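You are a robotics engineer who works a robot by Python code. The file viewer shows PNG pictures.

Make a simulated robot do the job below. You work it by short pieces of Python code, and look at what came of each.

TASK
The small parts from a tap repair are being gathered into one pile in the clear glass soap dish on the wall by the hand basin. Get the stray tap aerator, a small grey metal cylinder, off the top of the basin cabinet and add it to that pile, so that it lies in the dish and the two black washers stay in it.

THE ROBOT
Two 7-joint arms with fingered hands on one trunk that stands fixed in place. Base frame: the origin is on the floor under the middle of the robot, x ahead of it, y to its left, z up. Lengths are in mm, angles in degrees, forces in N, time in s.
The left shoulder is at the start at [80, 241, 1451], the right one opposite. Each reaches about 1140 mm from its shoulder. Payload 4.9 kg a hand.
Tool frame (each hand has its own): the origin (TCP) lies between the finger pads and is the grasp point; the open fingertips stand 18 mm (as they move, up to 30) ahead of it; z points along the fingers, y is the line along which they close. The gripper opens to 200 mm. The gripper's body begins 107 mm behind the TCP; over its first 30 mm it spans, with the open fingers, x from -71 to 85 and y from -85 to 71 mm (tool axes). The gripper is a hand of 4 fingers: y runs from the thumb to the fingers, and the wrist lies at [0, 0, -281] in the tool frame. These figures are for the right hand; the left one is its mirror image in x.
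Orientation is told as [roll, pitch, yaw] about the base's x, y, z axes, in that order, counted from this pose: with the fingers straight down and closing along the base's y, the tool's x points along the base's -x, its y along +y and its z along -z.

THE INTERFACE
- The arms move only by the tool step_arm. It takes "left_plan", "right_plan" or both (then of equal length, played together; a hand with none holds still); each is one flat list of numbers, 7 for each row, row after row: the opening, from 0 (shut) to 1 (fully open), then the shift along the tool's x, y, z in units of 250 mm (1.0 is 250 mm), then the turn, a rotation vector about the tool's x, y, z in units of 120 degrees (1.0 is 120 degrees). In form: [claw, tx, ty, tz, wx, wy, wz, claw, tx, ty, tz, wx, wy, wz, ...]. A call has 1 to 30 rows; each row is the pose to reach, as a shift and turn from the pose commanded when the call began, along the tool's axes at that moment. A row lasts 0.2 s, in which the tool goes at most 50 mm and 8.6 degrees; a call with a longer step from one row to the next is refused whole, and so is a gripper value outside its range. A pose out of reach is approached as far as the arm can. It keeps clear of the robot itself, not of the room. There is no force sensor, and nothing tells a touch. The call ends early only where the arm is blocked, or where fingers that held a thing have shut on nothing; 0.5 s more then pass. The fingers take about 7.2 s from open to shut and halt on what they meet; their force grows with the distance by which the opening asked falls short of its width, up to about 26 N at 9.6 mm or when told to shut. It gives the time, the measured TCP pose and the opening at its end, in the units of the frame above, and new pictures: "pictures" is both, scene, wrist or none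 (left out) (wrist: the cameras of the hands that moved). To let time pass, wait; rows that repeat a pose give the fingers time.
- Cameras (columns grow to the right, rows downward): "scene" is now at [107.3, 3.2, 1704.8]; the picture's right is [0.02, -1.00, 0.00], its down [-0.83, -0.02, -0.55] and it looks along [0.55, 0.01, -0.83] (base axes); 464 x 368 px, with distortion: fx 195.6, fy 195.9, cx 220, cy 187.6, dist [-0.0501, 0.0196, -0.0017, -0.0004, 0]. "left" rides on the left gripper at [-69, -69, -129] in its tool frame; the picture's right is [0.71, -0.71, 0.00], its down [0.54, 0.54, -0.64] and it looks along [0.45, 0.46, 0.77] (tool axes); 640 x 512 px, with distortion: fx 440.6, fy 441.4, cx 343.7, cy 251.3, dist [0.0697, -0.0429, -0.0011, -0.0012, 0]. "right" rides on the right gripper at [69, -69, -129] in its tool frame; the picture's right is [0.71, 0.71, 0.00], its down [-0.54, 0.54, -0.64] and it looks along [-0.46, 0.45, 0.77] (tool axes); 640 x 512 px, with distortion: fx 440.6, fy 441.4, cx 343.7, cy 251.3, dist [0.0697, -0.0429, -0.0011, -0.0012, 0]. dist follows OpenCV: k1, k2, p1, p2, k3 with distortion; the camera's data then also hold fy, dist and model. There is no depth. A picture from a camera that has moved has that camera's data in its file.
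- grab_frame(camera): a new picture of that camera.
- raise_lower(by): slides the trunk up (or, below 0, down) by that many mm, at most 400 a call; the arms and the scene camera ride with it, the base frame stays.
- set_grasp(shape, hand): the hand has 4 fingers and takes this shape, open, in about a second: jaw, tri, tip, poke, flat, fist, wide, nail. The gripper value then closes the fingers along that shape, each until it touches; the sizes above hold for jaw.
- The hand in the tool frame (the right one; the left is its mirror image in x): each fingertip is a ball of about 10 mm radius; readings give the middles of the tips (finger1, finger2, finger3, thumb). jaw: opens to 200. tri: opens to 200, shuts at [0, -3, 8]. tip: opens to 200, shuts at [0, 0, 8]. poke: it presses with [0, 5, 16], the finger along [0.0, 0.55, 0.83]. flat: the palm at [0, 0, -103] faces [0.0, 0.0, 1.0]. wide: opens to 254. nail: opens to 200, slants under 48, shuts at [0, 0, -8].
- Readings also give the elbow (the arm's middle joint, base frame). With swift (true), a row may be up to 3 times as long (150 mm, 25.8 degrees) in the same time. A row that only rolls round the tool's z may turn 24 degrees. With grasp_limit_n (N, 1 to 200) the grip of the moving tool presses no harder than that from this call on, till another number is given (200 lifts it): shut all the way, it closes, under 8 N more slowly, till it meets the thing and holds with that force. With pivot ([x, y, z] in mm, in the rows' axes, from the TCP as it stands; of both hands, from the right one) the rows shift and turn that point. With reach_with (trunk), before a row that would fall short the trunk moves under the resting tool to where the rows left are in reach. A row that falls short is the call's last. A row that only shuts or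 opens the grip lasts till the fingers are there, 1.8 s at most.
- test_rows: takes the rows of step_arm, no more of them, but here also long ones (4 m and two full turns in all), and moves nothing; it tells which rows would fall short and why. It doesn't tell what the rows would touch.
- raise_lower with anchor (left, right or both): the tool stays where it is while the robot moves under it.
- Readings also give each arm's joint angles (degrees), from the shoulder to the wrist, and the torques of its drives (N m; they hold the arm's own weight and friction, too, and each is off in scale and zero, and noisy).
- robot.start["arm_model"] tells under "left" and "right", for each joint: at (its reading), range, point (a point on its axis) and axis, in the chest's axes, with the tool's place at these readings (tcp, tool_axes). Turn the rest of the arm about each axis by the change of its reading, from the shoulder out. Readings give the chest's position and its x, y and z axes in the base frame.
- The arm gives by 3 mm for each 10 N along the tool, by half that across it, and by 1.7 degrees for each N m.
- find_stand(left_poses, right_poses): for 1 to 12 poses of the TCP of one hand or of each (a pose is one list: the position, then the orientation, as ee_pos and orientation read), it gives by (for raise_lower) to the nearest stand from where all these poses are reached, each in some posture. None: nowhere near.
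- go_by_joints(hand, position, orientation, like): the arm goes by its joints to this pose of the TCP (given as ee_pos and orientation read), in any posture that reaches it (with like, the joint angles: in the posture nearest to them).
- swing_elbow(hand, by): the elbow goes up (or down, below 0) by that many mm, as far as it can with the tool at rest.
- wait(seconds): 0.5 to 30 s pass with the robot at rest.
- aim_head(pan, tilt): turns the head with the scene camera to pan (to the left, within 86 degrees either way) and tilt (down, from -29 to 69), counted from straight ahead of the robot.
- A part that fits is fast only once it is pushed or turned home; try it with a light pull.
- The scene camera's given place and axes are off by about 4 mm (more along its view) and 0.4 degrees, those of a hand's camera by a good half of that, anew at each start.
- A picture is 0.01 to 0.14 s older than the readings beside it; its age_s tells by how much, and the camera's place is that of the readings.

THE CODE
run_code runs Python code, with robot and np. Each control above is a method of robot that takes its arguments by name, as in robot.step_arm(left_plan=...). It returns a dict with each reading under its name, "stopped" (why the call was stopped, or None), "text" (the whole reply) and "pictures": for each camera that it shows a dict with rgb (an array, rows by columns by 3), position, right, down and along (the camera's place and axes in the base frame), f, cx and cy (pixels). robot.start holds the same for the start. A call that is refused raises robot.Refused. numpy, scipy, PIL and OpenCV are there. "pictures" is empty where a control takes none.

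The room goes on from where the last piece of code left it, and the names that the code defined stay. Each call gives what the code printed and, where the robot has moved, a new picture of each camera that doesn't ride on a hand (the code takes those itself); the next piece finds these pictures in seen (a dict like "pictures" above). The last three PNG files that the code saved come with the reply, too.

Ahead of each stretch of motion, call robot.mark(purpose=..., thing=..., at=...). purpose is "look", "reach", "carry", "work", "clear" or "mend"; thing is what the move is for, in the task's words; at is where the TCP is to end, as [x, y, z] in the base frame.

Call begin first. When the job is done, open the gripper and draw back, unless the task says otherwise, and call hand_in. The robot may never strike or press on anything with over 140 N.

Request:
begin()

```text
The code runs in /workdir/runs/start0.
clock: 0.0
left_ee_pos: [509.1, 736.9, 1315.3]
left_orientation: [-0.1, 0.1, 0.0]
left_gripper_width: 199.8
left_shape: jaw
left_fingertips: [[-110.4, 0.0, 7.9], [0.8, 110.0, 8.5], [109.9, 0.1, 7.8], [-0.7, -110.5, 8.0]]
left_joint angles: [90.2, 89.3, -70.1, 89.7, -90.9, 109.8, -90.8]
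left_joint torques: [2.07, 36.7, 17.64, 4.36, 0.16, -0.45, -0.08]
left_elbow: [117.6, 687.0, 1458.9]
right_ee_pos: [569.4, -366.9, 1351.6]
right_orientation: [-0.1, 0.1, 0.0]
right_gripper_width: 199.8
right_shape: jaw
right_fingertips: [[109.2, -0.5, 7.7], [0.6, 108.8, 7.3], [-109.1, -0.5, 8.0], [-0.4, -110.2, 8.6]]
right_joint angles: [65.2, 87.6, -63.1, 115.0, 99.6, -115.2, -38.6]
right_joint torques: [3.89, 30.99, 12.01, 2.11, -0.05, 0.15, -0.37]
right_elbow: [303.9, -632.1, 1452.7]
trunk travel left (down, up): [-469.0, 371.0]
chest position: [3.8, 1.7, 1451.8]
chest axes: [[1.0, 0.0, -0.0033], [0.0, 1.0, -0.0009], [0.0033, 0.0009, 1.0]]
head pan, tilt: [1.3, 56.2]
at 0 s; pictures: scene
```

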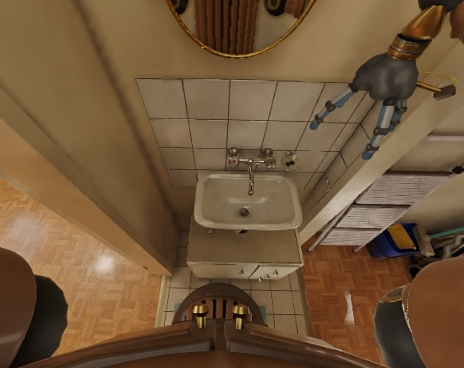

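```python
from PIL import Image
import cv2, json
s=robot.start
print(s.keys())
for k,v in s.items():
    if k not in('pictures','text'): print(k, v)
p=s['pictures']['scene']
print({k:v for k,v in p.items() if k!='rgb'})
im=Image.fromarray(p['rgb'])
im.resize((464*3,368*3),Image.LANCZOS).save('s0.png')
im.crop((170,130,330,300)).resize((160*7,170*7),Image.BICUBIC).save('s0c.png')
r=robot.grab_frame(camera='right')
print(r.keys())
Image.fromarray(r['pictures']['right']['rgb']).resize((1280,1024),Image.BICUBIC).save('r0.png')
```

```text
dict_keys(['stopped', 'text', 'clock', 'left_ee_pos', 'left_orientation', 'left_gripper_width', 'left_shape', 'left_fingertips', 'left_joint angles', 'left_joint torques', 'left_elbow', 'right_ee_pos', 'right_orientation', 'right_gripper_width', 'right_shape', 'right_fingertips', 'right_joint angles', 'right_joint torques', 'right_elbow', 'trunk travel left (down, up)', 'chest position', 'chest axes', 'head pan, tilt', 'pictures', 'arm_model'])
stopped None
clock 0.0
left_ee_pos [509.1, 736.9, 1315.3]
left_orientation [-0.1, 0.1, 0.0]
left_gripper_width 199.8
left_shape jaw
left_fingertips [[-110.4, 0.0, 7.9], [0.8, 110.0, 8.5], [109.9, 0.1, 7.8], [-0.7, -110.5, 8.0]]
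left_joint angles [90.2, 89.3, -70.1, 89.7, -90.9, 109.8, -90.8]
left_joint torques [2.07, 36.7, 17.64, 4.36, 0.16, -0.45, -0.08]
left_elbow [117.6, 687.0, 1458.9]
right_ee_pos [569.4, -366.9, 1351.6]
right_orientation [-0.1, 0.1, 0.0]
right_gripper_width 199.8
right_shape jaw
right_fingertips [[109.2, -0.5, 7.7], [0.6, 108.8, 7.3], [-109.1, -0.5, 8.0], [-0.4, -110.2, 8.6]]
right_joint angles [65.2, 87.6, -63.1, 115.0, 99.6, -115.2, -38.6]
right_joint torques [3.89, 30.99, 12.01, 2.11, -0.05, 0.15, -0.37]
right_elbow [303.9, -632.1, 1452.7]
trunk travel left (down, up) [-469.0, 371.0]
chest position [3.8, 1.7, 1451.8]
chest axes [[1.0, 0.0, -0.0033], [0.0, 1.0, -0.0009], [0.0033, 0.0009, 1.0]]
head pan, tilt [1.3, 56.2]
arm_model {'left': {'at': [90.2, 89.26, -70.09, 89.71, -90.89, 109.77, -90.78], 'range': [[-107.0, 107.0], [-66.0, 124.0], [-147.0, 147.0], [2.0, 147.0], [-164.0, 164.0], [-115.0, 115.0], [-172.0, 172.0]], 'point': [[74.8, 239.5, 110.9], [75.2, 239.6, 0.6], [74.7, 373.7, -1.0], [112.5, 687.0, 9.5], [236.2, 730.1, 54.4], [499.8, 733.6, 150.8], [500.2, 733.6, 80.8]], 'axis': [[-0.0033, -0.0009, 1.0], [1.0, 0.0035, 0.0033], [0.0035, -0.9999, 0.0119], [0.3437, -0.01, -0.939], [-0.939, -0.0124, -0.3436], [-0.0136, 0.9999, 0.0009], [-0.0057, -0.0009, 1.0]], 'slides': [False, False, False, False, False, False, False], 'tcp': [501.4, 733.8, -129.9], 'tool_axes': [[-1.0, 0.0001, -0.0057], [0.0001, 1.0, 0.0009], [0.0057, 0.0009, -1.0]]}, 'right': {'at': [65.19, 87.61, -63.12, 114.99, 99.63, -115.21, -38.59], 'range': [[-107.0, 107.0], [-66.0, 124.0], [-147.0, 147.0], [2.0, 147.0], [-164.0, 164.0], [-115.0, 115.0], [-172.0, 172.0]], 'point': [[74.8, -242.4, 110.5], [75.2, -242.3, 0.2], [131.4, -364.0, -5.4], [296.5, -633.1, 0.5], [400.8, -567.6, 63.7], [558.7, -369.3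, 184.3], [559.1, -369.2, 114.3]], 'axis': [[0.0033, 0.0009, -1.0], [-0.9077, -0.4196, -0.0034], [0.4194, -0.9069, -0.0412], [-0.3977, -0.2244, 0.8897], [0.5625, 0.7064, 0.4296], [0.7812, -0.6243, 0.0037], [0.0054, 0.0009, -1.0]], 'slides': [False, False, False, False, False, False, False], 'tcp': [560.3, -369.0, -96.4], 'tool_axes': [[-1.0, 0.0008, -0.0054], [0.0008, 1.0, 0.0009], [0.0054, 0.0009, -1.0]]}}
{'position': array([ 107.3,    3.2, 1704.8]), 'right': array([ 2.240e-02, -9.997e-01,  9.000e-04]), 'down': array([-0.8327, -0.0191, -0.5534]), 'along': array([ 0.5533,  0.0117, -0.8329]), 'f': 195.6, 'cx': 220.0, 'cy': 187.6, 'fy': 195.9, 'dist': array([-0.0501,  0.0196, -0.0017, -0.0004,  0.    ]), 'model': 'radial', 'age_s': 0.115}
dict_keys(['stopped', 'text', 'taken', 'pictures'])
at 0 s; pictures: s0.png, s0c.png, r0.png
```

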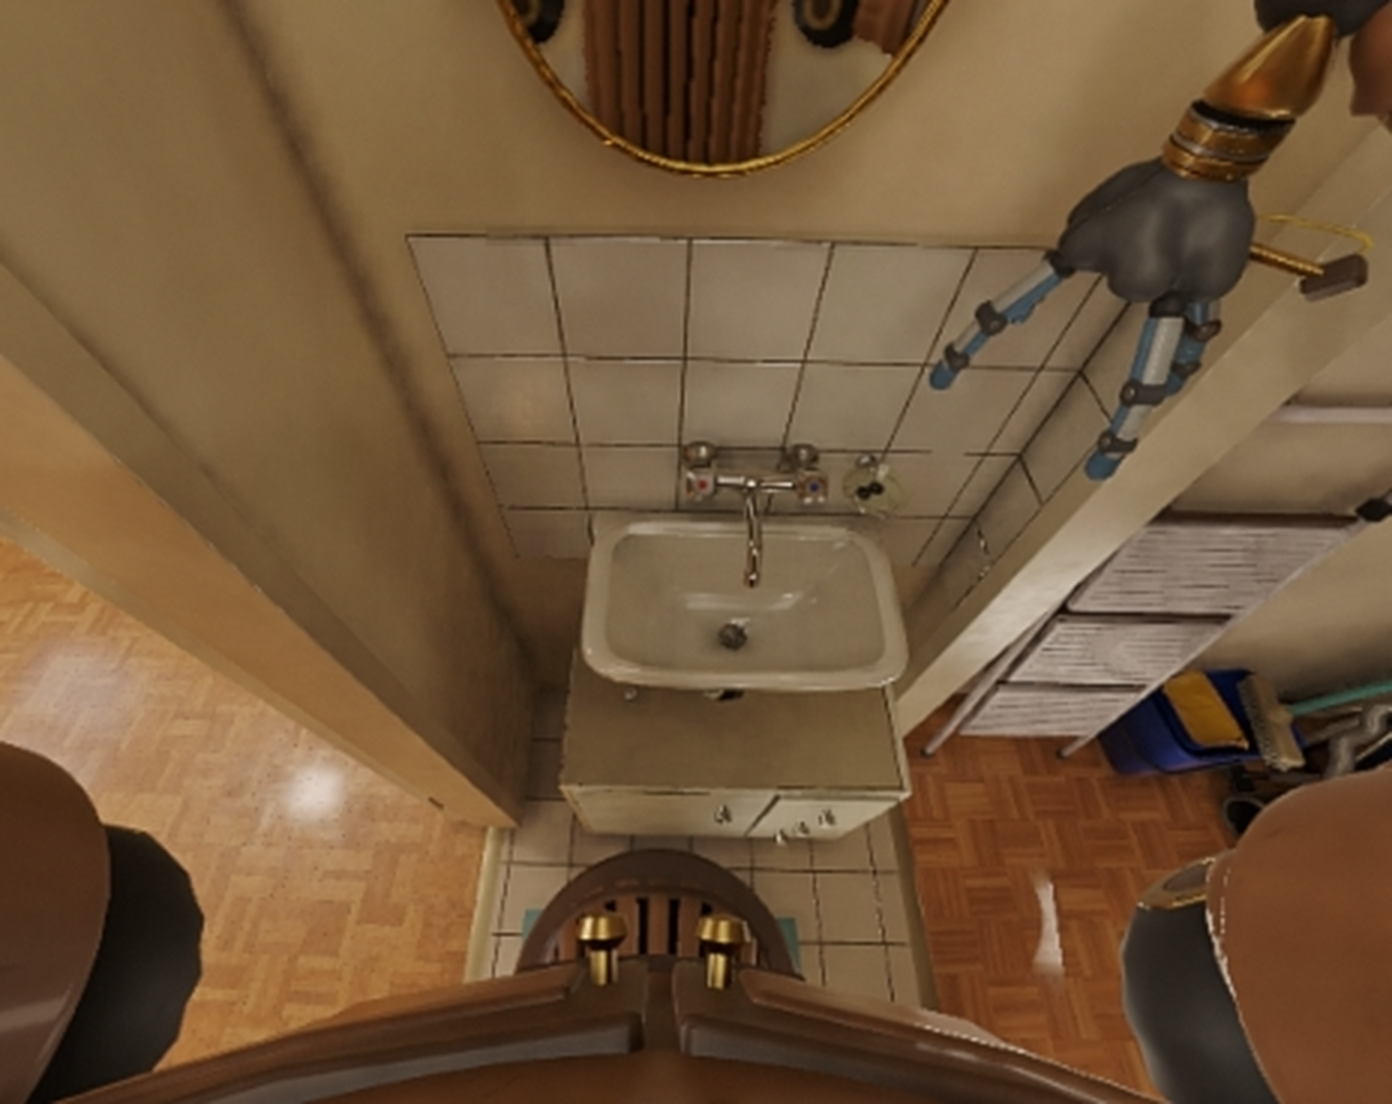

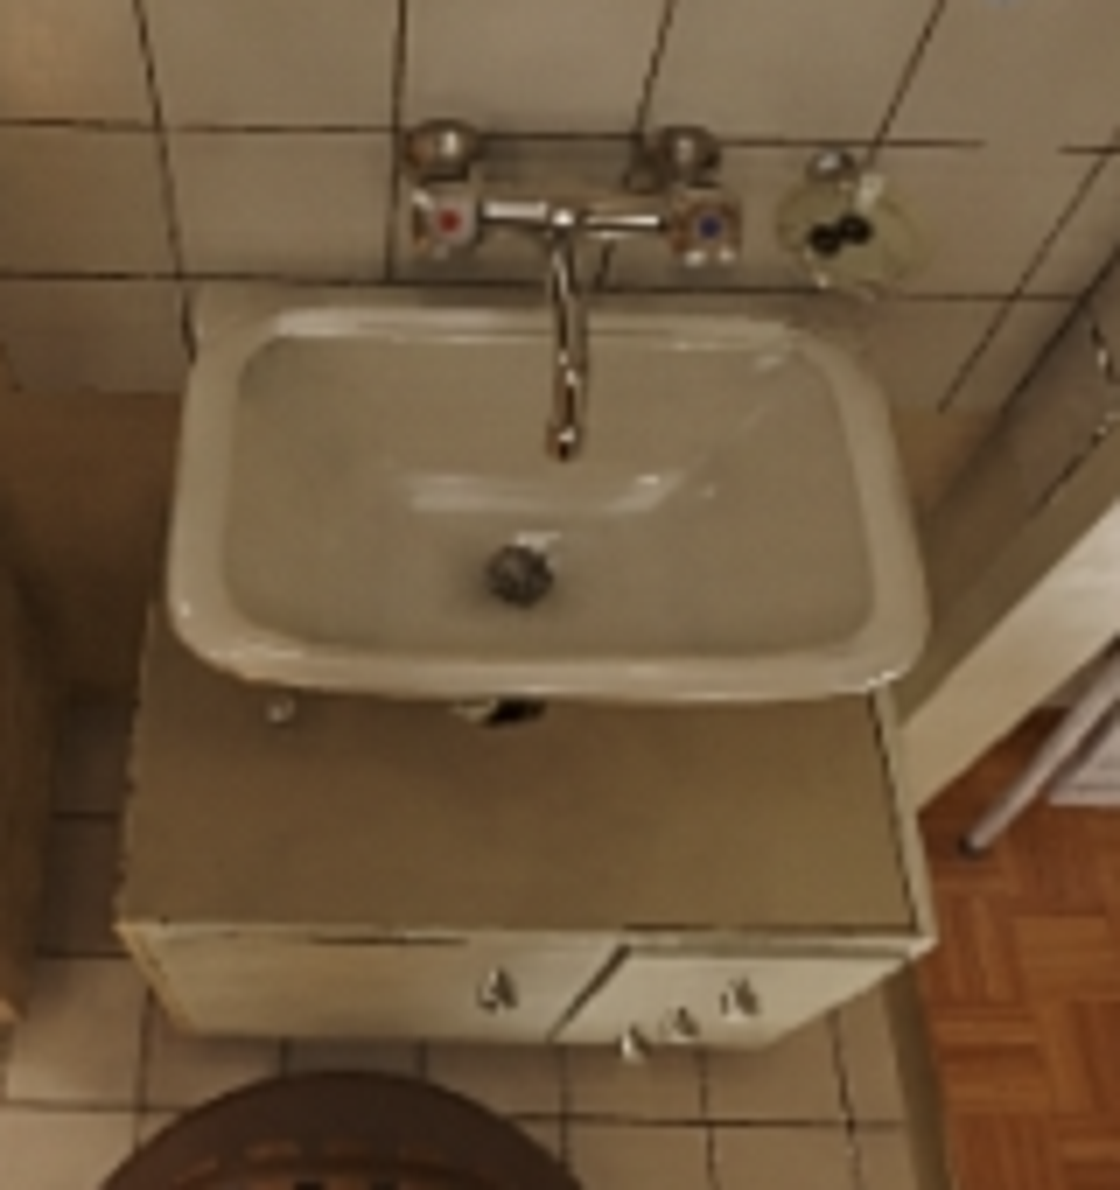

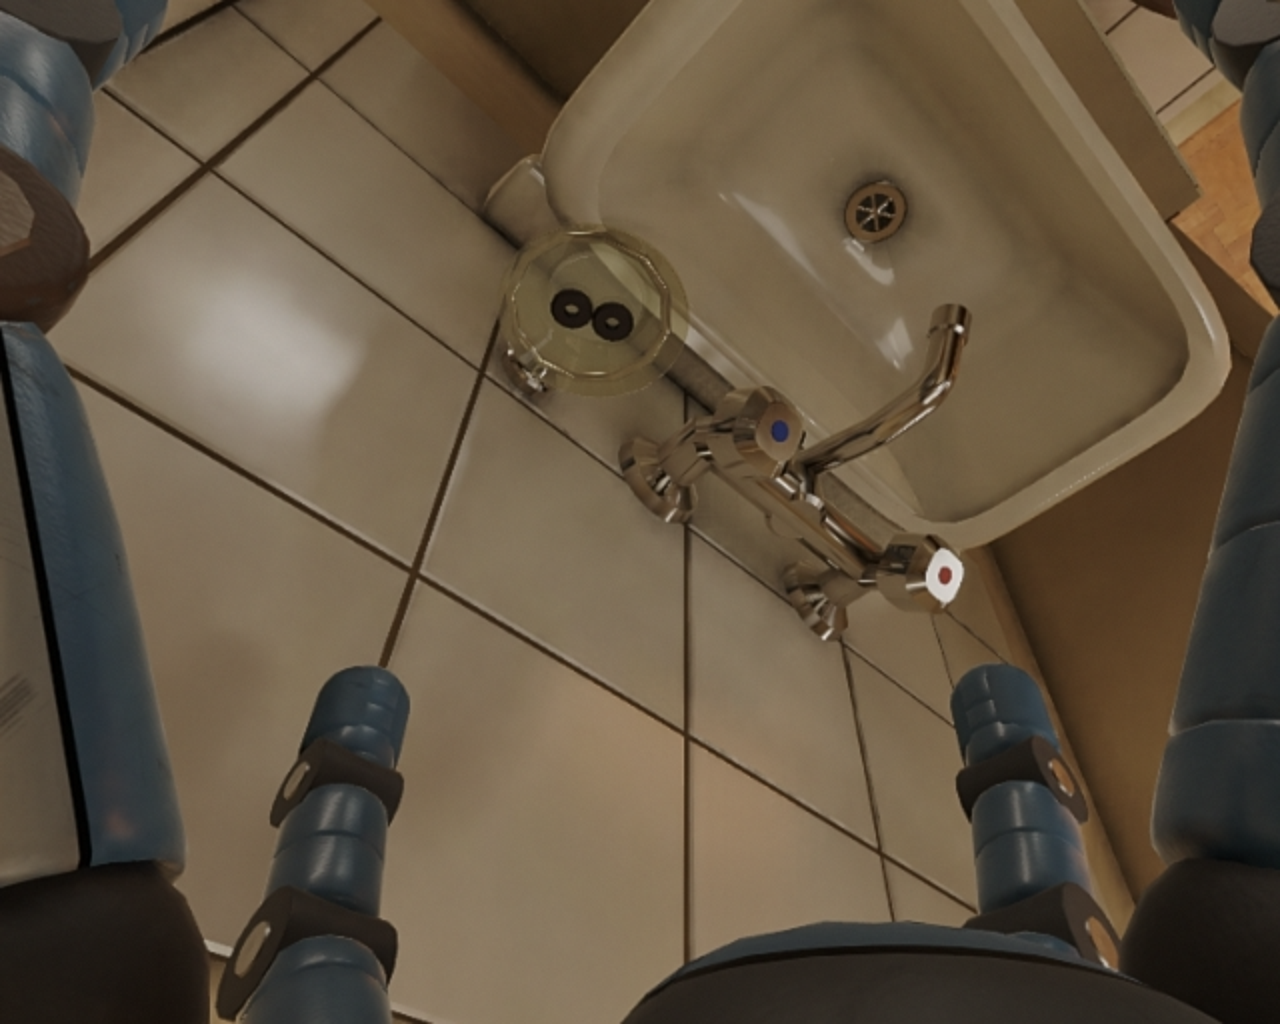

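```python
from scipy.spatial.transform import Rotation as Rot
S0=s['pictures']['scene']; R0=r['pictures']['right']
l=robot.grab_frame(camera='left'); L0=l['pictures']['left']
Image.fromarray(L0['rgb']).resize((1280,1024),Image.BICUBIC).save('l0.png')
def K(p): return np.array([[p['f'],0,p['cx']],[0,p.get('fy',p['f']),p['cy']],[0,0,1.]])
def ray(p,u,v):
    x,y=cv2.undistortPointsIter(np.array([[[u,v]]],float),K(p),np.array(p['dist'],float),None,None,(3,100,1e-9))[0,0]
    d=x*np.array(p['right'])+y*np.array(p['down'])+np.array(p['along'])
    return np.array(p['position'],float),d/np.linalg.norm(d)
def proj(p,P):
    P=np.atleast_2d(np.array(P,float))-p['position']
    c=np.stack([P@p['right'],P@p['down'],P@p['along']],1)
    return cv2.projectPoints(c,np.zeros(3),np.zeros(3),K(p),np.array(p['dist'],float))[0][:,0]
def tri(*obs):
    A=np.zeros((3,3));b=np.zeros(3);rs=[ray(*o) for o in obs]
    for o,d in rs:
        M=np.eye(3)-np.outer(d,d);A+=M;b+=M@o
    P=np.linalg.solve(A,b)
    return P.round(1),[round(float(np.linalg.norm(np.cross(P-o,d))),1) for o,d in rs]
def hit(p,u,v,ax,val):
    o,d=ray(p,u,v);return (o+d*(val-o[ax])/d[ax]).round(1)
def sc(u,v): return (S0,170+(u+.5)/7-.5,130+(v+.5)/7-.5)
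def rc(u,v): return (R0,(u+.5)/2-.5,(v+.5)/2-.5)
for n,a,b in [('drain',(520,575),(876,211)),('blue',(709,227),(779,431)),('red',(449,220),(944,575)),('washL',(825,239),(612,321)),('washR',(853,229),(571,308)),('spout',(563,445),(951,315)),('cabFL',(118,925),(1200,194)),('mount',(829,165),(527,372)),('tile',(648,138),(689,524))]:
    print(n,tri(sc(*a),rc(*b)))
print({k:v for k,v in R0.items() if k!='rgb'})
```

```text
drain (array([ 592.1, -116.1,  744.7]), [1.9, 1.9])
blue (array([ 661.7, -199.9, 1077.5]), [2.4, 2.4])
red (array([ 661.7,  -42.5, 1078.6]), [1.8, 1.8])
washL (array([ 701.6, -293.3, 1022.4]), [2.3, 2.3])
washR (array([ 713. , -314.5, 1020. ]), [2.4, 2.4])
spout (array([ 572.9, -121.2,  963.7]), [0.1, 0.1])
cabFL (array([367.9, 203.2, 538.4]), [2.9, 2.9])
mount (array([ 763. , -306.4, 1025.5]), [0.5, 0.5])
tile (array([ 756.1, -175.6, 1058.3]), [3.5, 3.5])
{'position': array([ 498.8, -435.5, 1480.4]), 'right': array([-7.069e-01,  7.073e-01,  6.000e-04]), 'down': array([0.543 , 0.542 , 0.6415]), 'along': array([ 0.4534,  0.4537, -0.7671]), 'f': 440.6, 'cx': 343.7, 'cy': 251.3, 'fy': 441.4, 'dist': array([ 0.0697, -0.0429, -0.0011, -0.0012,  0.    ]), 'model': 'radial', 'age_s': 0.111}
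at 0 s; pictures: l0.png
```

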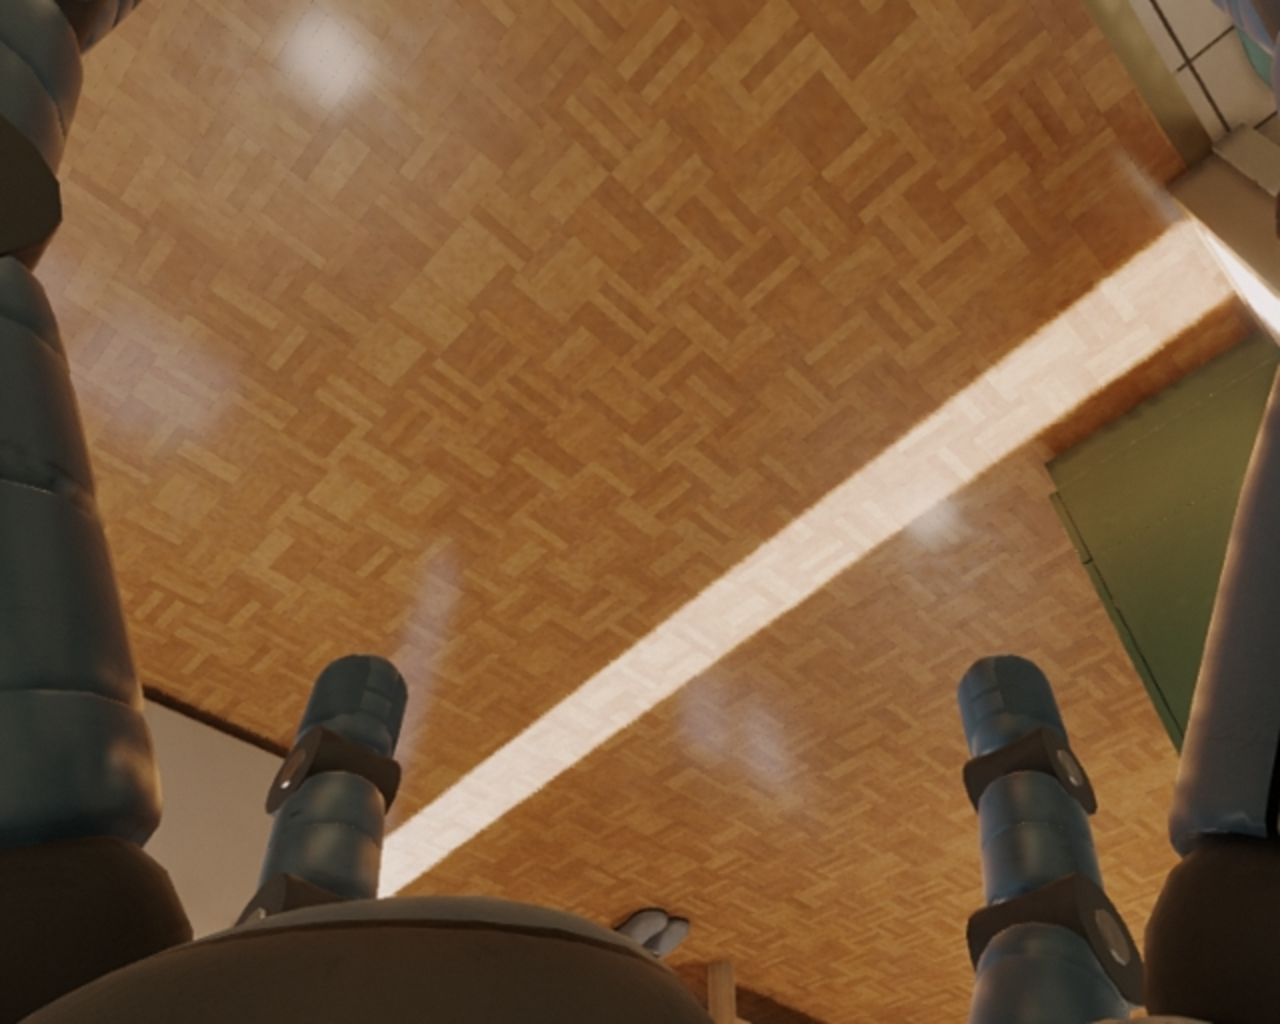

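```python
def s3(u,v): return (S0,(u+.5)/3-.5,(v+.5)/3-.5)
for z in (530,550,570):
    print(z,'aer',hit(*sc(280,712),2,z+8),'cabFL',hit(*sc(118,925),2,z),'cabFR',hit(*sc(935,940),2,z),'hole',hit(*sc(505,722),2,z), 'cabBL',hit(*sc(150,605),2,z))
for z in (850,880,900):
    print(z,'basin front',hit(*sc(550,700),2,z),'L',hit(*sc(168,580),2,z),'R',hit(*sc(930,620),2,z),'back',hit(*sc(400,285),2,z), 'rcam front',hit(*rc(1100,120),2,z),'rcam left',hit(*rc(1100,482),2,z))
for n,uv in dict(leftjamb1=(520,828),leftjamb2=(480,825),leftcorner=(540,688),rightjamb=(905,735),rightthreshold=(905,860),rt2=(935,1000),lt=(490,980),cabbotL=(590,833),cabbotR=(845,838),base=(660,850)).items():
    print(n,hit(*s3(*uv),2,0))
for n,uv in dict(corner1=(1082,371),corner2=(1020,455),tl=(407,236),mirrorbot=(715,178),lcorner=(230,20),lcorner2=(430,460)).items():
    print(n,hit(*s3(*uv),0,768))
print('rcorner',hit(*rc(210,165),0,768),hit(*rc(313,75),0,768))
for uv in [(1160,515),(1000,650),(1390,310),(1100,490),(1390,135)]:
    print([hit(*s3(*uv),1,y) for y in (-560,-660)])
ims=[robot.grab_frame(camera='scene')['pictures']['scene']['rgb'].astype(float) for i in range(8)]
av=np.mean(ims,0).astype(np.uint8)
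Image.fromarray(av).crop((180,205,260,275)).resize((80*14,70*14),Image.BICUBIC).save('a.png')
```

```text
530 aer [553.3  77.4 538. ] cabFL [367.3 202.9 530. ] cabFR [ 367.4 -475.   530. ] hole [ 551.3 -124.2  530. ] cabBL [658.9 205.7 530. ]
550 aer [545.6  76.2 558. ] cabFL [362.8 199.5 550. ] cabFR [ 363.  -466.8  550. ] hole [ 543.8 -122.   550. ] cabBL [649.5 202.3 550. ]
570 aer [538.   74.9 578. ] cabFL [358.4 196.1 570. ] cabFR [ 358.5 -458.7  570. ] hole [ 536.2 -119.8  570. ] cabBL [640.1 198.8 570. ]
850 basin front [ 446.1 -119.7  850. ] L [527.9 140.  850. ] R [ 508.1 -384.4  850. ] back [791.7 -19.6 850. ] rcam front [ 437.2 -103.2  850. ] rcam left [590.6 183.8 850. ]
880 basin front [ 434.2 -115.4  880. ] L [513.1 135.2 880. ] R [ 494.1 -370.8  880. ] back [767.7 -18.8 880. ] rcam front [ 440.1 -119.   880. ] rcam left [586.2 154.3 880. ]
900 basin front [ 426.3 -112.5  900. ] L [503.3 132.  900. ] R [ 484.7 -361.7  900. ] back [751.7 -18.3 900. ] rcam front [ 442.1 -129.5  900. ] rcam left [583.3 134.7 900. ]
leftjamb1 [371.2 390.1   0. ]
leftjamb2 [375.3 500.4   0. ]
leftcorner [773.9 388.3   0. ]
rightjamb [ 649.  -707.6    0. ]
rightthreshold [ 311.2 -641.6    0. ]
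rt2 [   5.8 -654.5    0. ]
lt [ 25.1 412.2   0. ]
cabbotL [364.1 199.    0. ]
cabbotR [ 364.2 -488.8    0. ]
base [326.4   9.2   0. ]
corner1 [ 768.  -554.9 1201.2]
corner2 [ 768.  -551.5 1039.6]
tl [ 768.   304.4 1367. ]
mirrorbot [ 768.   -38.  1428.8]
lcorner [ 768.   393.8 1551.2]
lcorner2 [ 768.   396.  1003.5]
rcorner [ 768.  -488.6 1046.4] [ 768.  -488.7  891.8]
[array([ 527.8, -560. , 1191. ]), array([ 602.4, -660. , 1099.7])]
[array([ 537.2, -560. ,  814. ]), array([ 613.5, -660. ,  655.9])]
[array([ 532.7, -560. , 1440.9]), array([ 608.3, -660. , 1394.1])]
[array([ 614.2, -560. , 1134.3]), array([ 704.2, -660. , 1032.9])]
[array([ 651.7, -560. , 1512. ]), array([ 748.4, -660. , 1477.8])]
at 0 s; pictures: a.png
```

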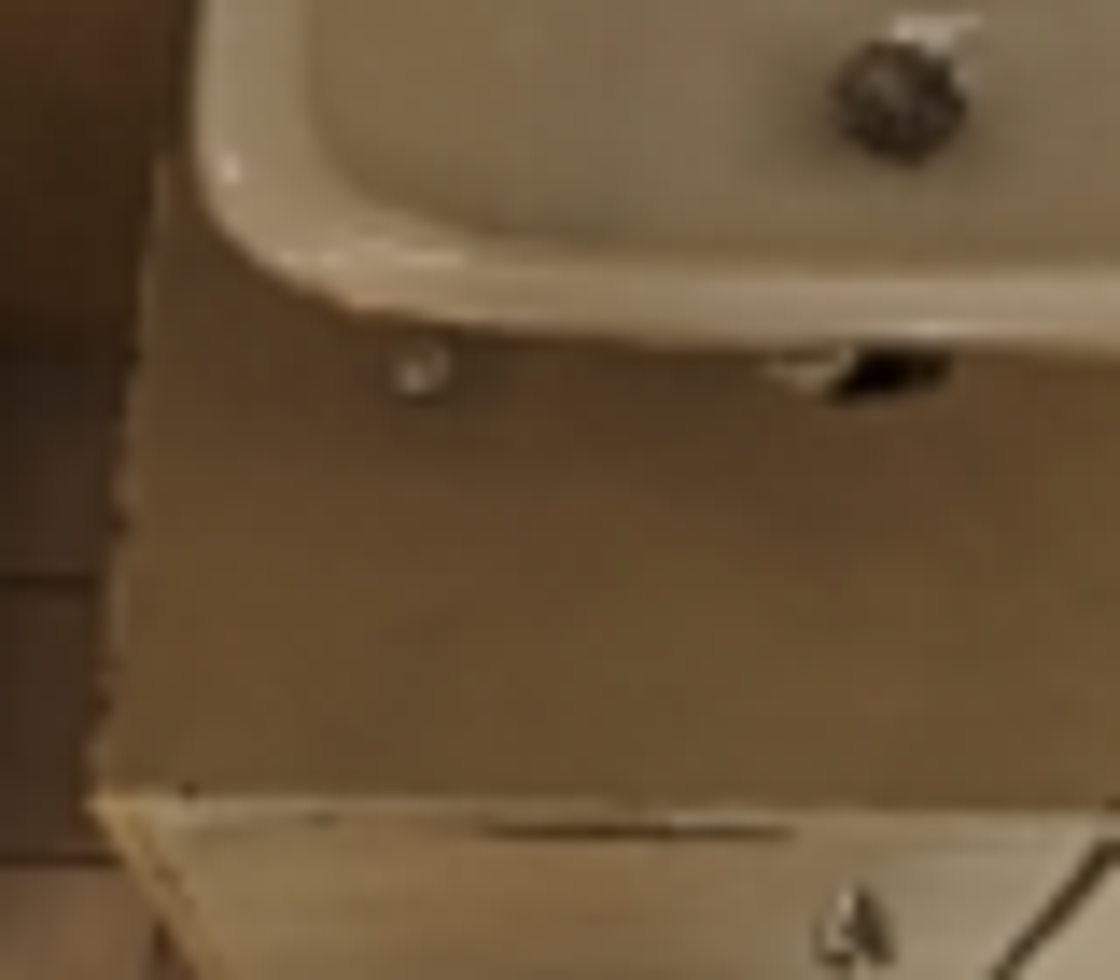

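```python
from scipy.interpolate import CubicSpline, PchipInterpolator
B0=np.diag([-1.,1,-1])
def Rof(o): return Rot.from_euler('xyz',o,degrees=True).as_matrix()@B0
def Oof(R): return Rot.from_matrix(R@B0.T).as_euler('xyz',degrees=True)
def Rt(head,tilt,spin):
    return (Rot.from_euler('z',head,degrees=True)*Rot.from_euler('y',-tilt,degrees=True)*Rot.from_euler('z',spin,degrees=True)).as_matrix()@B0
cmd={'p':np.array(s['right_ee_pos']),'R':Rof(s['right_orientation'])}
def rows(poses,c=None):
    c=c or cmd; out=[]
    for g,p,R in poses:
        out+= [float(g)]+list(c['R'].T@(np.array(p)-c['p'])/250)+list(Rot.from_matrix(c['R'].T@R).as_rotvec(degrees=True)/120)
    return [float(x) for x in out]
def path(W,n,ramp=0.2):
    # W rows: x,y,z,head,tilt,spin
    W=np.array(W,float); d=np.diff(W,axis=0)
    seg=np.maximum(np.linalg.norm(d[:,:3],axis=1)/50,np.linalg.norm(d[:,3:],axis=1)/8.6)
    t=np.r_[0,np.cumsum(seg)];t/=t[-1]
    f=PchipInterpolator(t,W)
    x=(np.arange(n)+.5)/n; v=np.minimum(1,np.minimum(x,1-x)/ramp); u=np.cumsum(v)/v.sum()
    return f(u)
def steps(poses,c=None):
    c=c or cmd; P=[c['p']]+[np.array(x[1]) for x in poses]; R=[c['R']]+[x[2] for x in poses]
    return max(np.linalg.norm(a-b) for a,b in zip(P,P[1:])),max(np.degrees(Rot.from_matrix(a.T@b).magnitude()) for a,b in zip(R,R[1:]))
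am=s['arm_model']['right']; CP=np.array(s['chest position']); CA=np.array(s['chest axes']).T
def fk(q,dz=0):
    pts=np.array(am['point']+[am['tcp']],float); ax=np.array(am['axis'],float); T=np.array(am['tool_axes'],float).T
    for i in range(7):
        M=Rot.from_rotvec(ax[i]/np.linalg.norm(ax[i])*np.radians(q[i]-am['at'][i])).as_matrix()
        pts[i+1:]=(pts[i+1:]-pts[i])@M.T+pts[i]; ax[i+1:]=ax[i+1:]@M.T; T=M@T
    return pts@CA.T+CP+[0,0,dz],ax@CA.T,CA@T
rg=np.array(am['range'])
def ik(q,p,R,dz=0):
    q=np.array(q,float)
    for it in range(60):
        pts,ax,T=fk(q,dz); e=np.r_[(p-pts[7])/300,Rot.from_matrix(R@T.T).as_rotvec()]
        if np.linalg.norm(e)<1e-4:break
        J=np.vstack([np.cross(ax,pts[7]-pts[:7]).T/300,ax.T])
        q=np.clip(q+np.degrees(J.T@np.linalg.solve(J@J.T+1e-3*np.eye(6),e))*.5,rg[:,0],rg[:,1])
    return q,np.linalg.norm(e)
for sp in (45,-135):
    W=[[569.4,-366.9,1351.6,0,0,0],[410,-210,1080,0,8,sp*.38],[335,-50,850,0,20,sp*.72],[350,45,710,0,35,sp*.93],[405,76,655,0,45,sp]]
    X=path(W,30,.15); poses=[(0.3,x[:3],Rt(*x[3:])) for x in X]
    print(sp,steps(poses))
    t=robot.test_rows(right_plan=rows(poses)); print(t)
    q=am['at']
    for i,(g,p,R) in enumerate(poses):
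        q,e=ik(q,p,R)
        if i%4==1: pts=fk(q)[0]; print(i,q.round(),round(e,3),'elb',pts[3].round(),'wr',pts[5].round(),'tcp',p.round())
```

```text
45 (np.float64(36.71568712239546), np.float64(4.031780744441847))
{'stopped': None, 'text': 'right hand would fall short: row 11, 12, 13, 14, 15, 16, 17, 18, 19, 20 (row 11: joint 4 at its end (1 is at the shoulder); short by 22.0 mm and 1.0 degrees; another posture of the arm reaches the last pose; with reach_with the robot looks for a place from which the rows are in reach)\nright fingertips at the last pose, as now bent (base frame): [[356.0, 0.0, 595.0], [356.0, 154.0, 595.0], [465.0, 153.0, 705.0], [465.0, -1.0, 705.0]]', 'right hand would fall short': 'row 11, 12, 13, 14, 15, 16, 17, 18, 19, 20 (row 11: joint 4 at its end (1 is at the shoulder); short by 22.0 mm and 1.0 degrees; another posture of the arm reaches the last pose; with reach_with the robot looks for a place from which the rows are in reach)', 'right fingertips at the last pose, as now bent (base frame)': [[356.0, 0.0, 595.0], [356.0, 154.0, 595.0], [465.0, 153.0, 705.0], [465.0, -1.0, 705.0]], 'pictures': {}}
1 [  65.   87.  -64.  117.   99. -114.  -38.] 0.0 elb [ 300. -631. 1443.] wr [ 560. -361. 1620.] tcp [ 561. -361. 1340.]
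5 [  68.   79.  -71.  132.   92. -110.  -34.] 0.0 elb [ 279. -636. 1378.] wr [ 489. -312. 1531.] tcp [ 500. -312. 1250.]
9 [  69.   70.  -88.  146.   75. -106.  -30.] 0.0 elb [ 268. -620. 1304.] wr [ 410. -249. 1421.] tcp [ 438. -248. 1142.]
13 [  65.   64. -112.  147.   49. -102.  -26.] 0.091 elb [ 278. -584. 1241.] wr [ 359. -181. 1297.] tcp [ 389. -179. 1032.]
17 [  55.   56. -132.  143.   23.  -98.  -21.] 0.0 elb [ 308. -513. 1179.] wr [ 271. -100. 1192.] tcp [ 346. -100.  922.]
21 [  42.   46. -139.  125.    5.  -94.  -19.] 0.0 elb [ 321. -420. 1119.] wr [ 224.  -20. 1064.] tcp [336. -20. 807.]
25 [  27.   35. -137.  100.  -11.  -88.  -19.] 0.0 elb [ 296. -318. 1066.] wr [187.  54. 918.] tcp [358.  54. 695.]
29 [  19.   31. -131.   85.  -18.  -83.  -18.] 0.0 elb [ 283. -279. 1054.] wr [206.  76. 853.] tcp [405.  76. 655.]
-135 (np.float64(36.950400738530526), np.float64(6.333991543485597))
{'stopped': None, 'text': 'right hand would fall short: row 11, 12, 13, 14, 15, 16, 17, 18, 19, 20, 21 (row 11: joint 4 at its end (1 is at the shoulder); short by 24.0 mm and 4.0 degrees; another posture of the arm reaches the last pose; with reach_with the robot looks for a place from which the rows are in reach)\nright fingertips at the last pose, as now bent (base frame): [[465.0, 153.0, 705.0], [465.0, -1.0, 704.0], [356.0, 0.0, 595.0], [356.0, 154.0, 595.0]]', 'right hand would fall short': 'row 11, 12, 13, 14, 15, 16, 17, 18, 19, 20, 21 (row 11: joint 4 at its end (1 is at the shoulder); short by 24.0 mm and 4.0 degrees; another posture of the arm reaches the last pose; with reach_with the robot looks for a place from which the rows are in reach)', 'right fingertips at the last pose, as now bent (base frame)': [[465.0, 153.0, 705.0], [465.0, -1.0, 704.0], [356.0, 0.0, 595.0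], [356.0, 154.0, 595.0]], 'pictures': {}}
1 [  65.   87.  -64.  117.   99. -114.  -35.] 0.0 elb [ 300. -632. 1444.] wr [ 559. -361. 1620.] tcp [ 561. -361. 1340.]
5 [  69.   80.  -72.  133.   92. -109.   -8.] 0.0 elb [ 276. -639. 1386.] wr [ 487. -311. 1529.] tcp [ 499. -311. 1248.]
9 [  69.   71.  -88.  146.   74. -105.   24.] 0.0 elb [ 268. -620. 1304.] wr [ 408. -246. 1417.] tcp [ 436. -246. 1138.]
13 [  68.   58. -112.  147.   45. -106.   52.] 0.086 elb [ 256. -569. 1202.] wr [ 354. -176. 1290.] tcp [ 386. -174. 1026.]
17 [  67.   45. -136.  142.   14. -103.   77.] 0.0 elb [ 221. -500. 1114.] wr [ 266.  -93. 1182.] tcp [344. -93. 912.]
21 [  66.   33. -147.  124.   -7.  -93.  102.] 0.002 elb [ 186. -429. 1058.] wr [ 222.  -16. 1057.] tcp [337. -16. 801.]
25 [  58.   23. -147.  100.  -25.  -82.  133.] 0.0 elb [ 173. -348. 1026.] wr [187.  53. 920.] tcp [357.  53. 696.]
29 [  57.   16. -141.   85.  -37.  -73.  142.] 0.0 elb [ 150. -303. 1013.] wr [207.  76. 854.] tcp [405.  76. 655.]
at 0 s; pictures: scene
```

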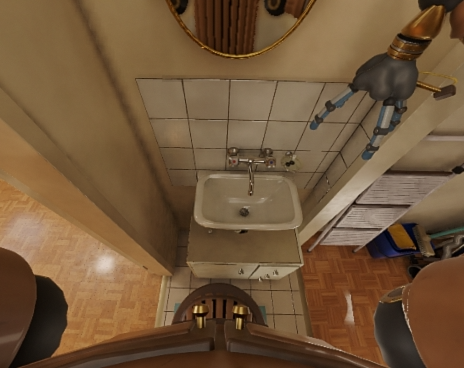

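```python
sp=-135
W=[[569.4,-366.9,1351.6,0,0,0],[480,-150,1170,0,3,sp*.35],[365,-25,970,0,10,sp*.68],[330,30,830,0,22,sp*.86],[385,70,680,0,43,sp]]
X=path(W,30,.15); poses=[(0.32,x[:3],Rt(*x[3:])) for x in X]
print(sp,steps(poses))
t=robot.test_rows(right_plan=rows(poses)); print(t['text'])
q=am['at']
for i,(g,p,R) in enumerate(poses):
    q,e=ik(q,p,R)
    rr=10+max(64,200-200/7.2*.2*i)/2
    tips=np.array([[rr,0,13],[0,rr,13],[-rr,0,13],[0,-rr,13],[69,-69,-129]])@R.T+p
    if i%2==1: pts=fk(q)[0]; print(i,q.round(),round(e,3),'elb',pts[3].round(),'wr',pts[5].round(),'tcp',p.round(),'tipx',tips[:4,0].max().round(),'cam',tips[4].round())
```

```text
-135 (np.float64(35.428149296514455), np.float64(6.104021251854537))
every row is in reach
right fingertips at the last pose, as now bent (base frame): [[447.0, 147.0, 727.0], [447.0, -7.0, 727.0], [334.0, -6.0, 622.0], [334.0, 148.0, 622.0]]
1 [  64.   87.  -64.  116.   99. -114.  -35.] 0.0 elb [ 308. -627. 1448.] wr [ 566. -354. 1624.] tcp [ 566. -354. 1343.] tipx 673.0 cam [ 494. -420. 1472.]
3 [  62.   86.  -67.  120.   98. -112.  -22.] 0.0 elb [ 320. -619. 1438.] wr [ 553. -315. 1599.] tcp [ 554. -315. 1318.] tipx 655.0 cam [ 474. -372. 1447.]
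5 [  59.   84.  -71.  126.   96. -108.   -3.] 0.0 elb [ 341. -604. 1422.] wr [ 531. -261. 1558.] tcp [ 535. -261. 1277.] tipx 625.0 cam [ 444. -302. 1405.]
7 [  56.   82.  -76.  131.   92. -105.   16.] 0.0 elb [ 363. -585. 1402.] wr [ 505. -211. 1515.] tcp [ 513. -211. 1234.] tipx 591.0 cam [ 415. -234. 1361.]
9 [  52.   80.  -82.  135.   86. -103.   35.] 0.0 elb [ 385. -561. 1377.] wr [ 477. -167. 1470.] tcp [ 490. -167. 1189.] tipx 553.0 cam [ 387. -171. 1314.]
11 [  47.   76.  -88.  138.   78. -102.   53.] 0.0 elb [ 403. -533. 1343.] wr [ 446. -127. 1422.] tcp [ 464. -127. 1142.] tipx 529.0 cam [ 359. -112. 1264.]
13 [  44.   71.  -95.  141.   68. -102.   71.] 0.0 elb [ 412. -501. 1300.] wr [ 406.  -92. 1371.] tcp [ 431.  -92. 1091.] tipx 499.0 cam [ 329.  -57. 1212.]
15 [  40.   64. -104.  142.   56. -103.   88.] 0.0 elb [ 410. -467. 1249.] wr [ 363.  -60. 1317.] tcp [ 397.  -60. 1038.] tipx 465.0 cam [ 300.   -7. 1156.]
17 [  38.   58. -112.  140.   44. -104.  102.] 0.0 elb [ 395. -435. 1199.] wr [ 324.  -31. 1259.] tcp [370. -31. 982.] tipx 434.0 cam [ 280.   37. 1098.]
19 [  36.   51. -120.  135.   30. -103.  114.] 0.0 elb [ 370. -408. 1154.] wr [ 285.   -4. 1197.] tcp [349.  -4. 924.] tipx 407.0 cam [ 266.   76. 1037.]
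21 [  35.   45. -128.  129.   16. -101.  125.] 0.0 elb [ 341. -383. 1116.] wr [ 242.   20. 1127.] tcp [333.  20. 861.] tipx 382.0 cam [254. 109. 971.]
23 [  34.   39. -133.  119.    3.  -97.  136.] 0.0 elb [ 313. -361. 1088.] wr [ 212.   40. 1052.] tcp [333.  40. 799.] tipx 374.0 cam [255. 134. 905.]
25 [  32.   34. -136.  107.   -9.  -92.  146.] 0.0 elb [ 287. -336. 1065.] wr [196.  57. 969.] tcp [353.  57. 736.] tipx 387.0 cam [272. 154. 837.]
27 [  30.   30. -135.   96.  -18.  -87.  153.] 0.0 elb [ 267. -315. 1051.] wr [193.  67. 907.] tcp [376.  67. 694.] tipx 407.0 cam [290. 165. 790.]
29 [  29.   29. -134.   92.  -21.  -85.  156.] 0.0 elb [ 260. -307. 1046.] wr [194.  70. 885.] tcp [385.  70. 680.] tipx 416.0 cam [297. 168. 774.]
at 0 s; pictures: scene
```

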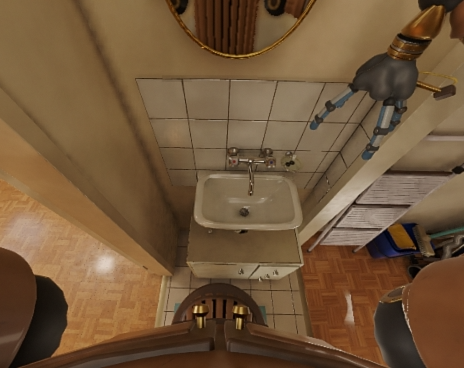

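```python
sp=-45
def go(poses,**k):
    global last
    last=robot.step_arm(right_plan=rows(poses),**k)
    cmd['p']=np.array(poses[-1][1],float);cmd['R']=poses[-1][2]
    for key in ('stopped','clock','right_ee_pos','right_orientation','right_gripper_width','right_fingertips','right_joint angles','right_joint torques','right_elbow','chest position'): print(key,last.get(key))
    print('cmd',cmd['p'].round(1),Oof(cmd['R']).round(1))
    return last
W=[[569.4,-366.9,1351.6,0,0,0],[480,-150,1170,0,3,sp*.4],[365,-25,970,0,10,sp*.8],[335,30,830,0,21,sp*.95],[390,70,680,0,40,sp]]
X=path(W,30,.15); poses=[(0.32,x[:3],Rt(*x[3:])) for x in X]
t=robot.test_rows(right_plan=rows(poses)); print(t['text'])
if t['text'].startswith('every row'):
    robot.mark(purpose='reach',thing='tap aerator',at=[548,76,580])
    go(poses,pictures='wrist')
    print(last['text'])
    P1=last['pictures']['right']
    Image.fromarray(P1['rgb']).resize((1280,1024),Image.BICUBIC).save('p1.png')
```

```text
every row is in reach
right fingertips at the last pose, as now bent (base frame): [[336.0, 148.0, 625.0], [454.0, 147.0, 724.0], [454.0, -7.0, 724.0], [335.0, -7.0, 624.0]]
stopped None
clock 7.2
right_ee_pos [390.3, 68.9, 680.4]
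right_orientation [30.7, -27.2, -52.8]
right_gripper_width 62.7
right_fingertips [[41.3, -0.3, 8.2], [0.2, 42.4, 8.1], [-40.4, 0.7, 7.4], [0.1, -40.8, 7.8]]
right_joint angles [5.0, 45.4, -135.5, 94.1, 1.5, -88.1, 87.0]
right_joint torques [4.0, 18.01, 6.96, 12.22, -1.06, -0.76, -0.4]
right_elbow [376.5, -238.9, 1115.9]
chest position [4.2, 3.6, 1450.1]
cmd [390.  70. 680.] [ 30.7 -27.  -52.5]
clock: 7.2
left_ee_pos: [509.3, 737.3, 1315.4]
left_orientation: [-0.1, 0.1, 0.0]
left_gripper_width: 199.8
left_shape: jaw
left_fingertips: [[-110.4, 0.0, 7.9], [0.8, 110.0, 8.5], [109.9, 0.1, 7.8], [-0.7, -110.5, 8.0]]
left_joint angles: [90.0, 89.4, -70.0, 89.9, -90.7, 109.9, -90.4]
left_joint torques: [2.07, 36.1, 17.52, 4.66, 0.16, -0.41, -0.06]
left_elbow: [116.5, 686.5, 1457.3]
right_ee_pos: [390.3, 68.9, 680.4]
right_orientation: [30.7, -27.2, -52.8]
right_gripper_width: 62.7
right_shape: jaw
right_fingertips: [[41.3, -0.3, 8.2], [0.2, 42.4, 8.1], [-40.4, 0.7, 7.4], [0.1, -40.8, 7.8]]
right_joint angles: [5.0, 45.4, -135.5, 94.1, 1.5, -88.1, 87.0]
right_joint torques: [4.0, 18.01, 6.96, 12.22, -1.06, -0.76, -0.4]
right_elbow: [376.5, -238.9, 1115.9]
right joints allow a turn about the tool's z of: [120.0, -280.0]
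trunk travel left (down, up): [-469.0, 371.0]
chest position: [4.2, 3.6, 1450.1]
chest axes: [[1.0, 0.0, -0.0029], [0.0, 1.0, -0.003], [0.0029, 0.003, 1.0]]
head pan, tilt: [1.3, 56.2]
at 7 s; pictures: scene, p1.png
```

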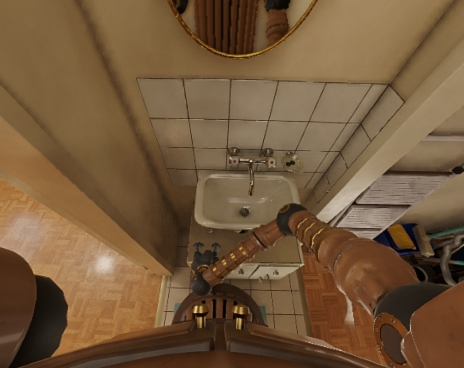

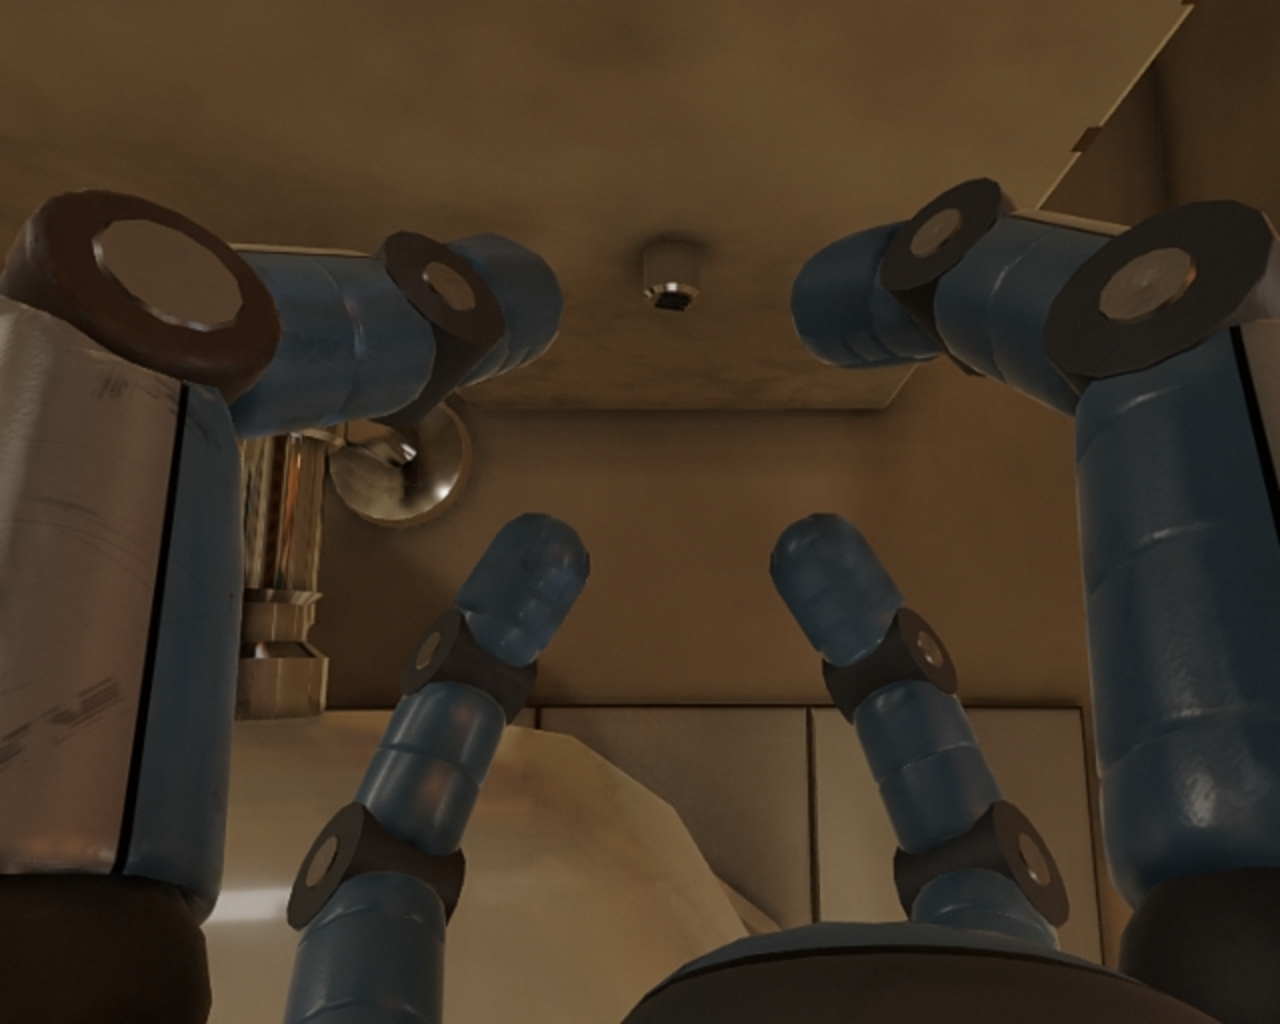

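```python
def avg(cam,n=6):
    ps=[robot.grab_frame(camera=cam)['pictures'][cam] for i in range(n)]
    p=dict(ps[-1]);p['rgb']=np.mean([x['rgb'].astype(float) for x in ps],0).round().astype(np.uint8);return p
def crop(p,box,k,name,gain=1.6,marks=()):
    a=np.clip(p['rgb'].astype(float)*gain,0,255).astype(np.uint8)
    im=np.array(Image.fromarray(a).crop(box).resize(((box[2]-box[0])*k,(box[3]-box[1])*k),Image.BICUBIC))
    for u,v in marks: cv2.circle(im,(int((u-box[0]+.5)*k),int((v-box[1]+.5)*k)),2,(0,255,0),-1)
    Image.fromarray(im).save(name)
P1=avg('right')
crop(P1,(300,100,370,170),14,'a1.png',2)
print({k:v for k,v in P1.items() if k!='rgb'})
print(tri(sc(281,710),(P1,335.3,137)))
def h2(p,u,v): return (p,(u+.5)/2-.5,(v+.5)/2-.5)
print('back edge',hit(*h2(P1,680,411),0,768),hit(*h2(P1,885,407),0,768),'tile bottom',hit(*h2(P1,810,707),0,764),hit(*h2(P1,1082,707),0,764))
for uv in [(400,722),(575,737),(675,807),(715,878),(745,930)]:
    print(uv,[hit(*h2(P1,*uv),0,x) for x in (480,530,600)])
```

```text
{'position': array([230.9,  72.7, 715.7]), 'right': array([ 0.0022,  1.    , -0.0033]), 'down': array([0.1712, 0.0029, 0.9852]), 'along': array([ 0.9852, -0.0027, -0.1712]), 'f': 440.6, 'cx': 343.7, 'cy': 251.3, 'fy': 441.4, 'dist': array([ 0.0697, -0.0429, -0.0011, -0.0012,  0.    ]), 'model': 'radial', 'age_s': 0.093}
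(array([539.9,  69.8, 576.7]), [4.4, 4.4])
back edge [768.   66.1 563.7] [768.  194.8 560.9] tile bottom [764.  143.5 744.3] [764.  301.3 742.9]
(400, 722) [array([480. ,  -6.2, 733.1]), array([530. , -22. , 736.6]), array([600. , -44.2, 741.5])]
(575, 737) [array([480. ,  41.4, 737.2]), array([530. ,  35.2, 741.5]), array([600. ,  26.4, 747.6])]
(675, 807) [array([480. ,  68.9, 755.3]), array([530. ,  68.1, 763.2]), array([600. ,  67. , 774.3])]
(715, 878) [array([480. ,  79.6, 773. ]), array([530. ,  81. , 784.5]), array([600. ,  82.9, 800.6])]
(745, 930) [array([480. ,  87.4, 785.6]), array([530. ,  90.3, 799.6]), array([600. ,  94.5, 819.2])]
at 7 s; pictures: a1.png
```

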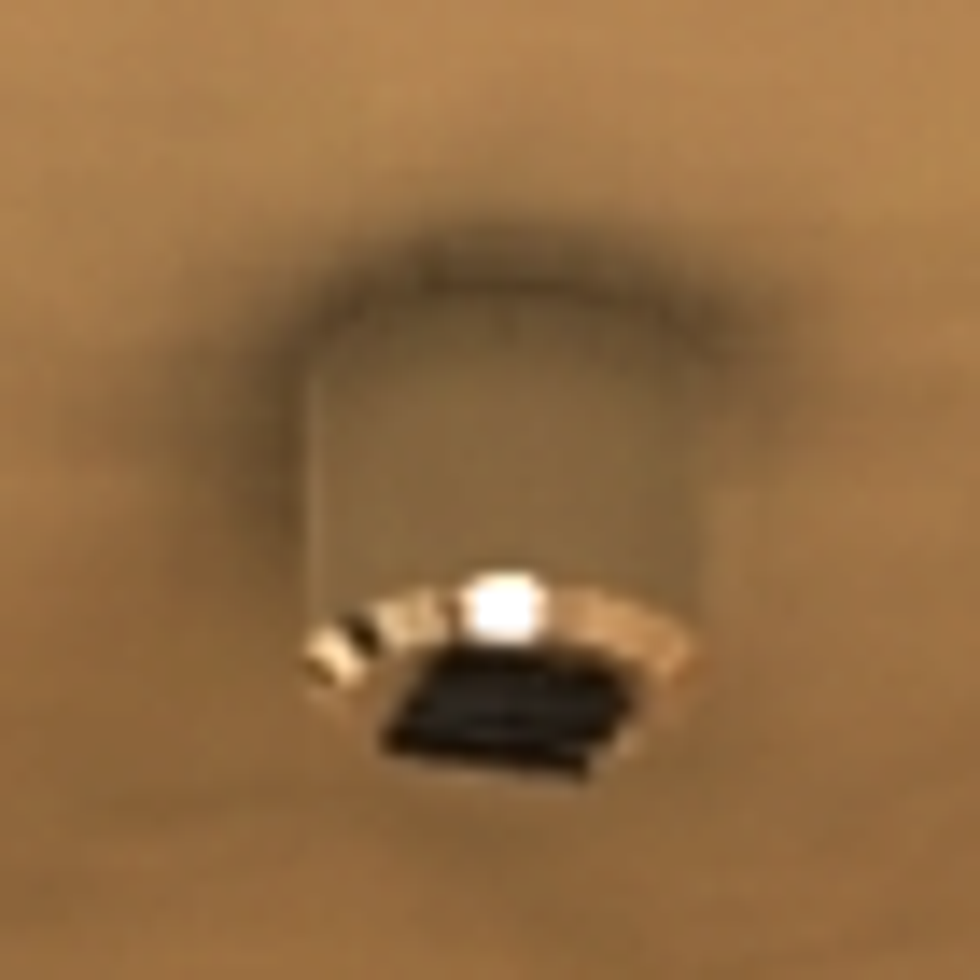

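```python
RG=Rt(0,46,-45)
def tcp_for(P,R,r): return np.array(P,float)-R@np.array([r/2,-r/2,8])
pe=tcp_for([495,67,600],RG,36)
X=path([[*cmd['p'],0,40,-45],[*pe,0,46,-45]],8,.35); poses=[(0.265,x[:3],Rt(*x[3:])) for x in X]
print(pe,steps(poses))
go(poses)
P2=avg('right')
crop(P2,(0,0,640,512),2,'p2.png')
```

```text
[506.92839679  67.         623.86866879] (np.float64(24.88128072952981), np.float64(1.1506849315068532))
stopped None
clock 9.3
right_ee_pos [505.8, 66.9, 624.8]
right_orientation [36.2, -30.6, -55.5]
right_gripper_width 53.2
right_fingertips [[36.6, -0.2, 7.1], [-0.1, 37.0, 8.0], [-35.1, 0.3, 7.9], [-0.1, -36.1, 8.3]]
right_joint angles [1.7, 44.8, -133.2, 74.7, -1.9, -74.8, 87.8]
right_joint torques [4.03, 21.81, 5.23, 8.75, -1.17, -0.84, -0.21]
right_elbow [378.9, -220.4, 1110.1]
chest position [4.5, 3.8, 1450.4]
cmd [506.9  67.  623.9] [ 36.2 -30.6 -55.2]
at 9 s; pictures: scene, p2.png
```

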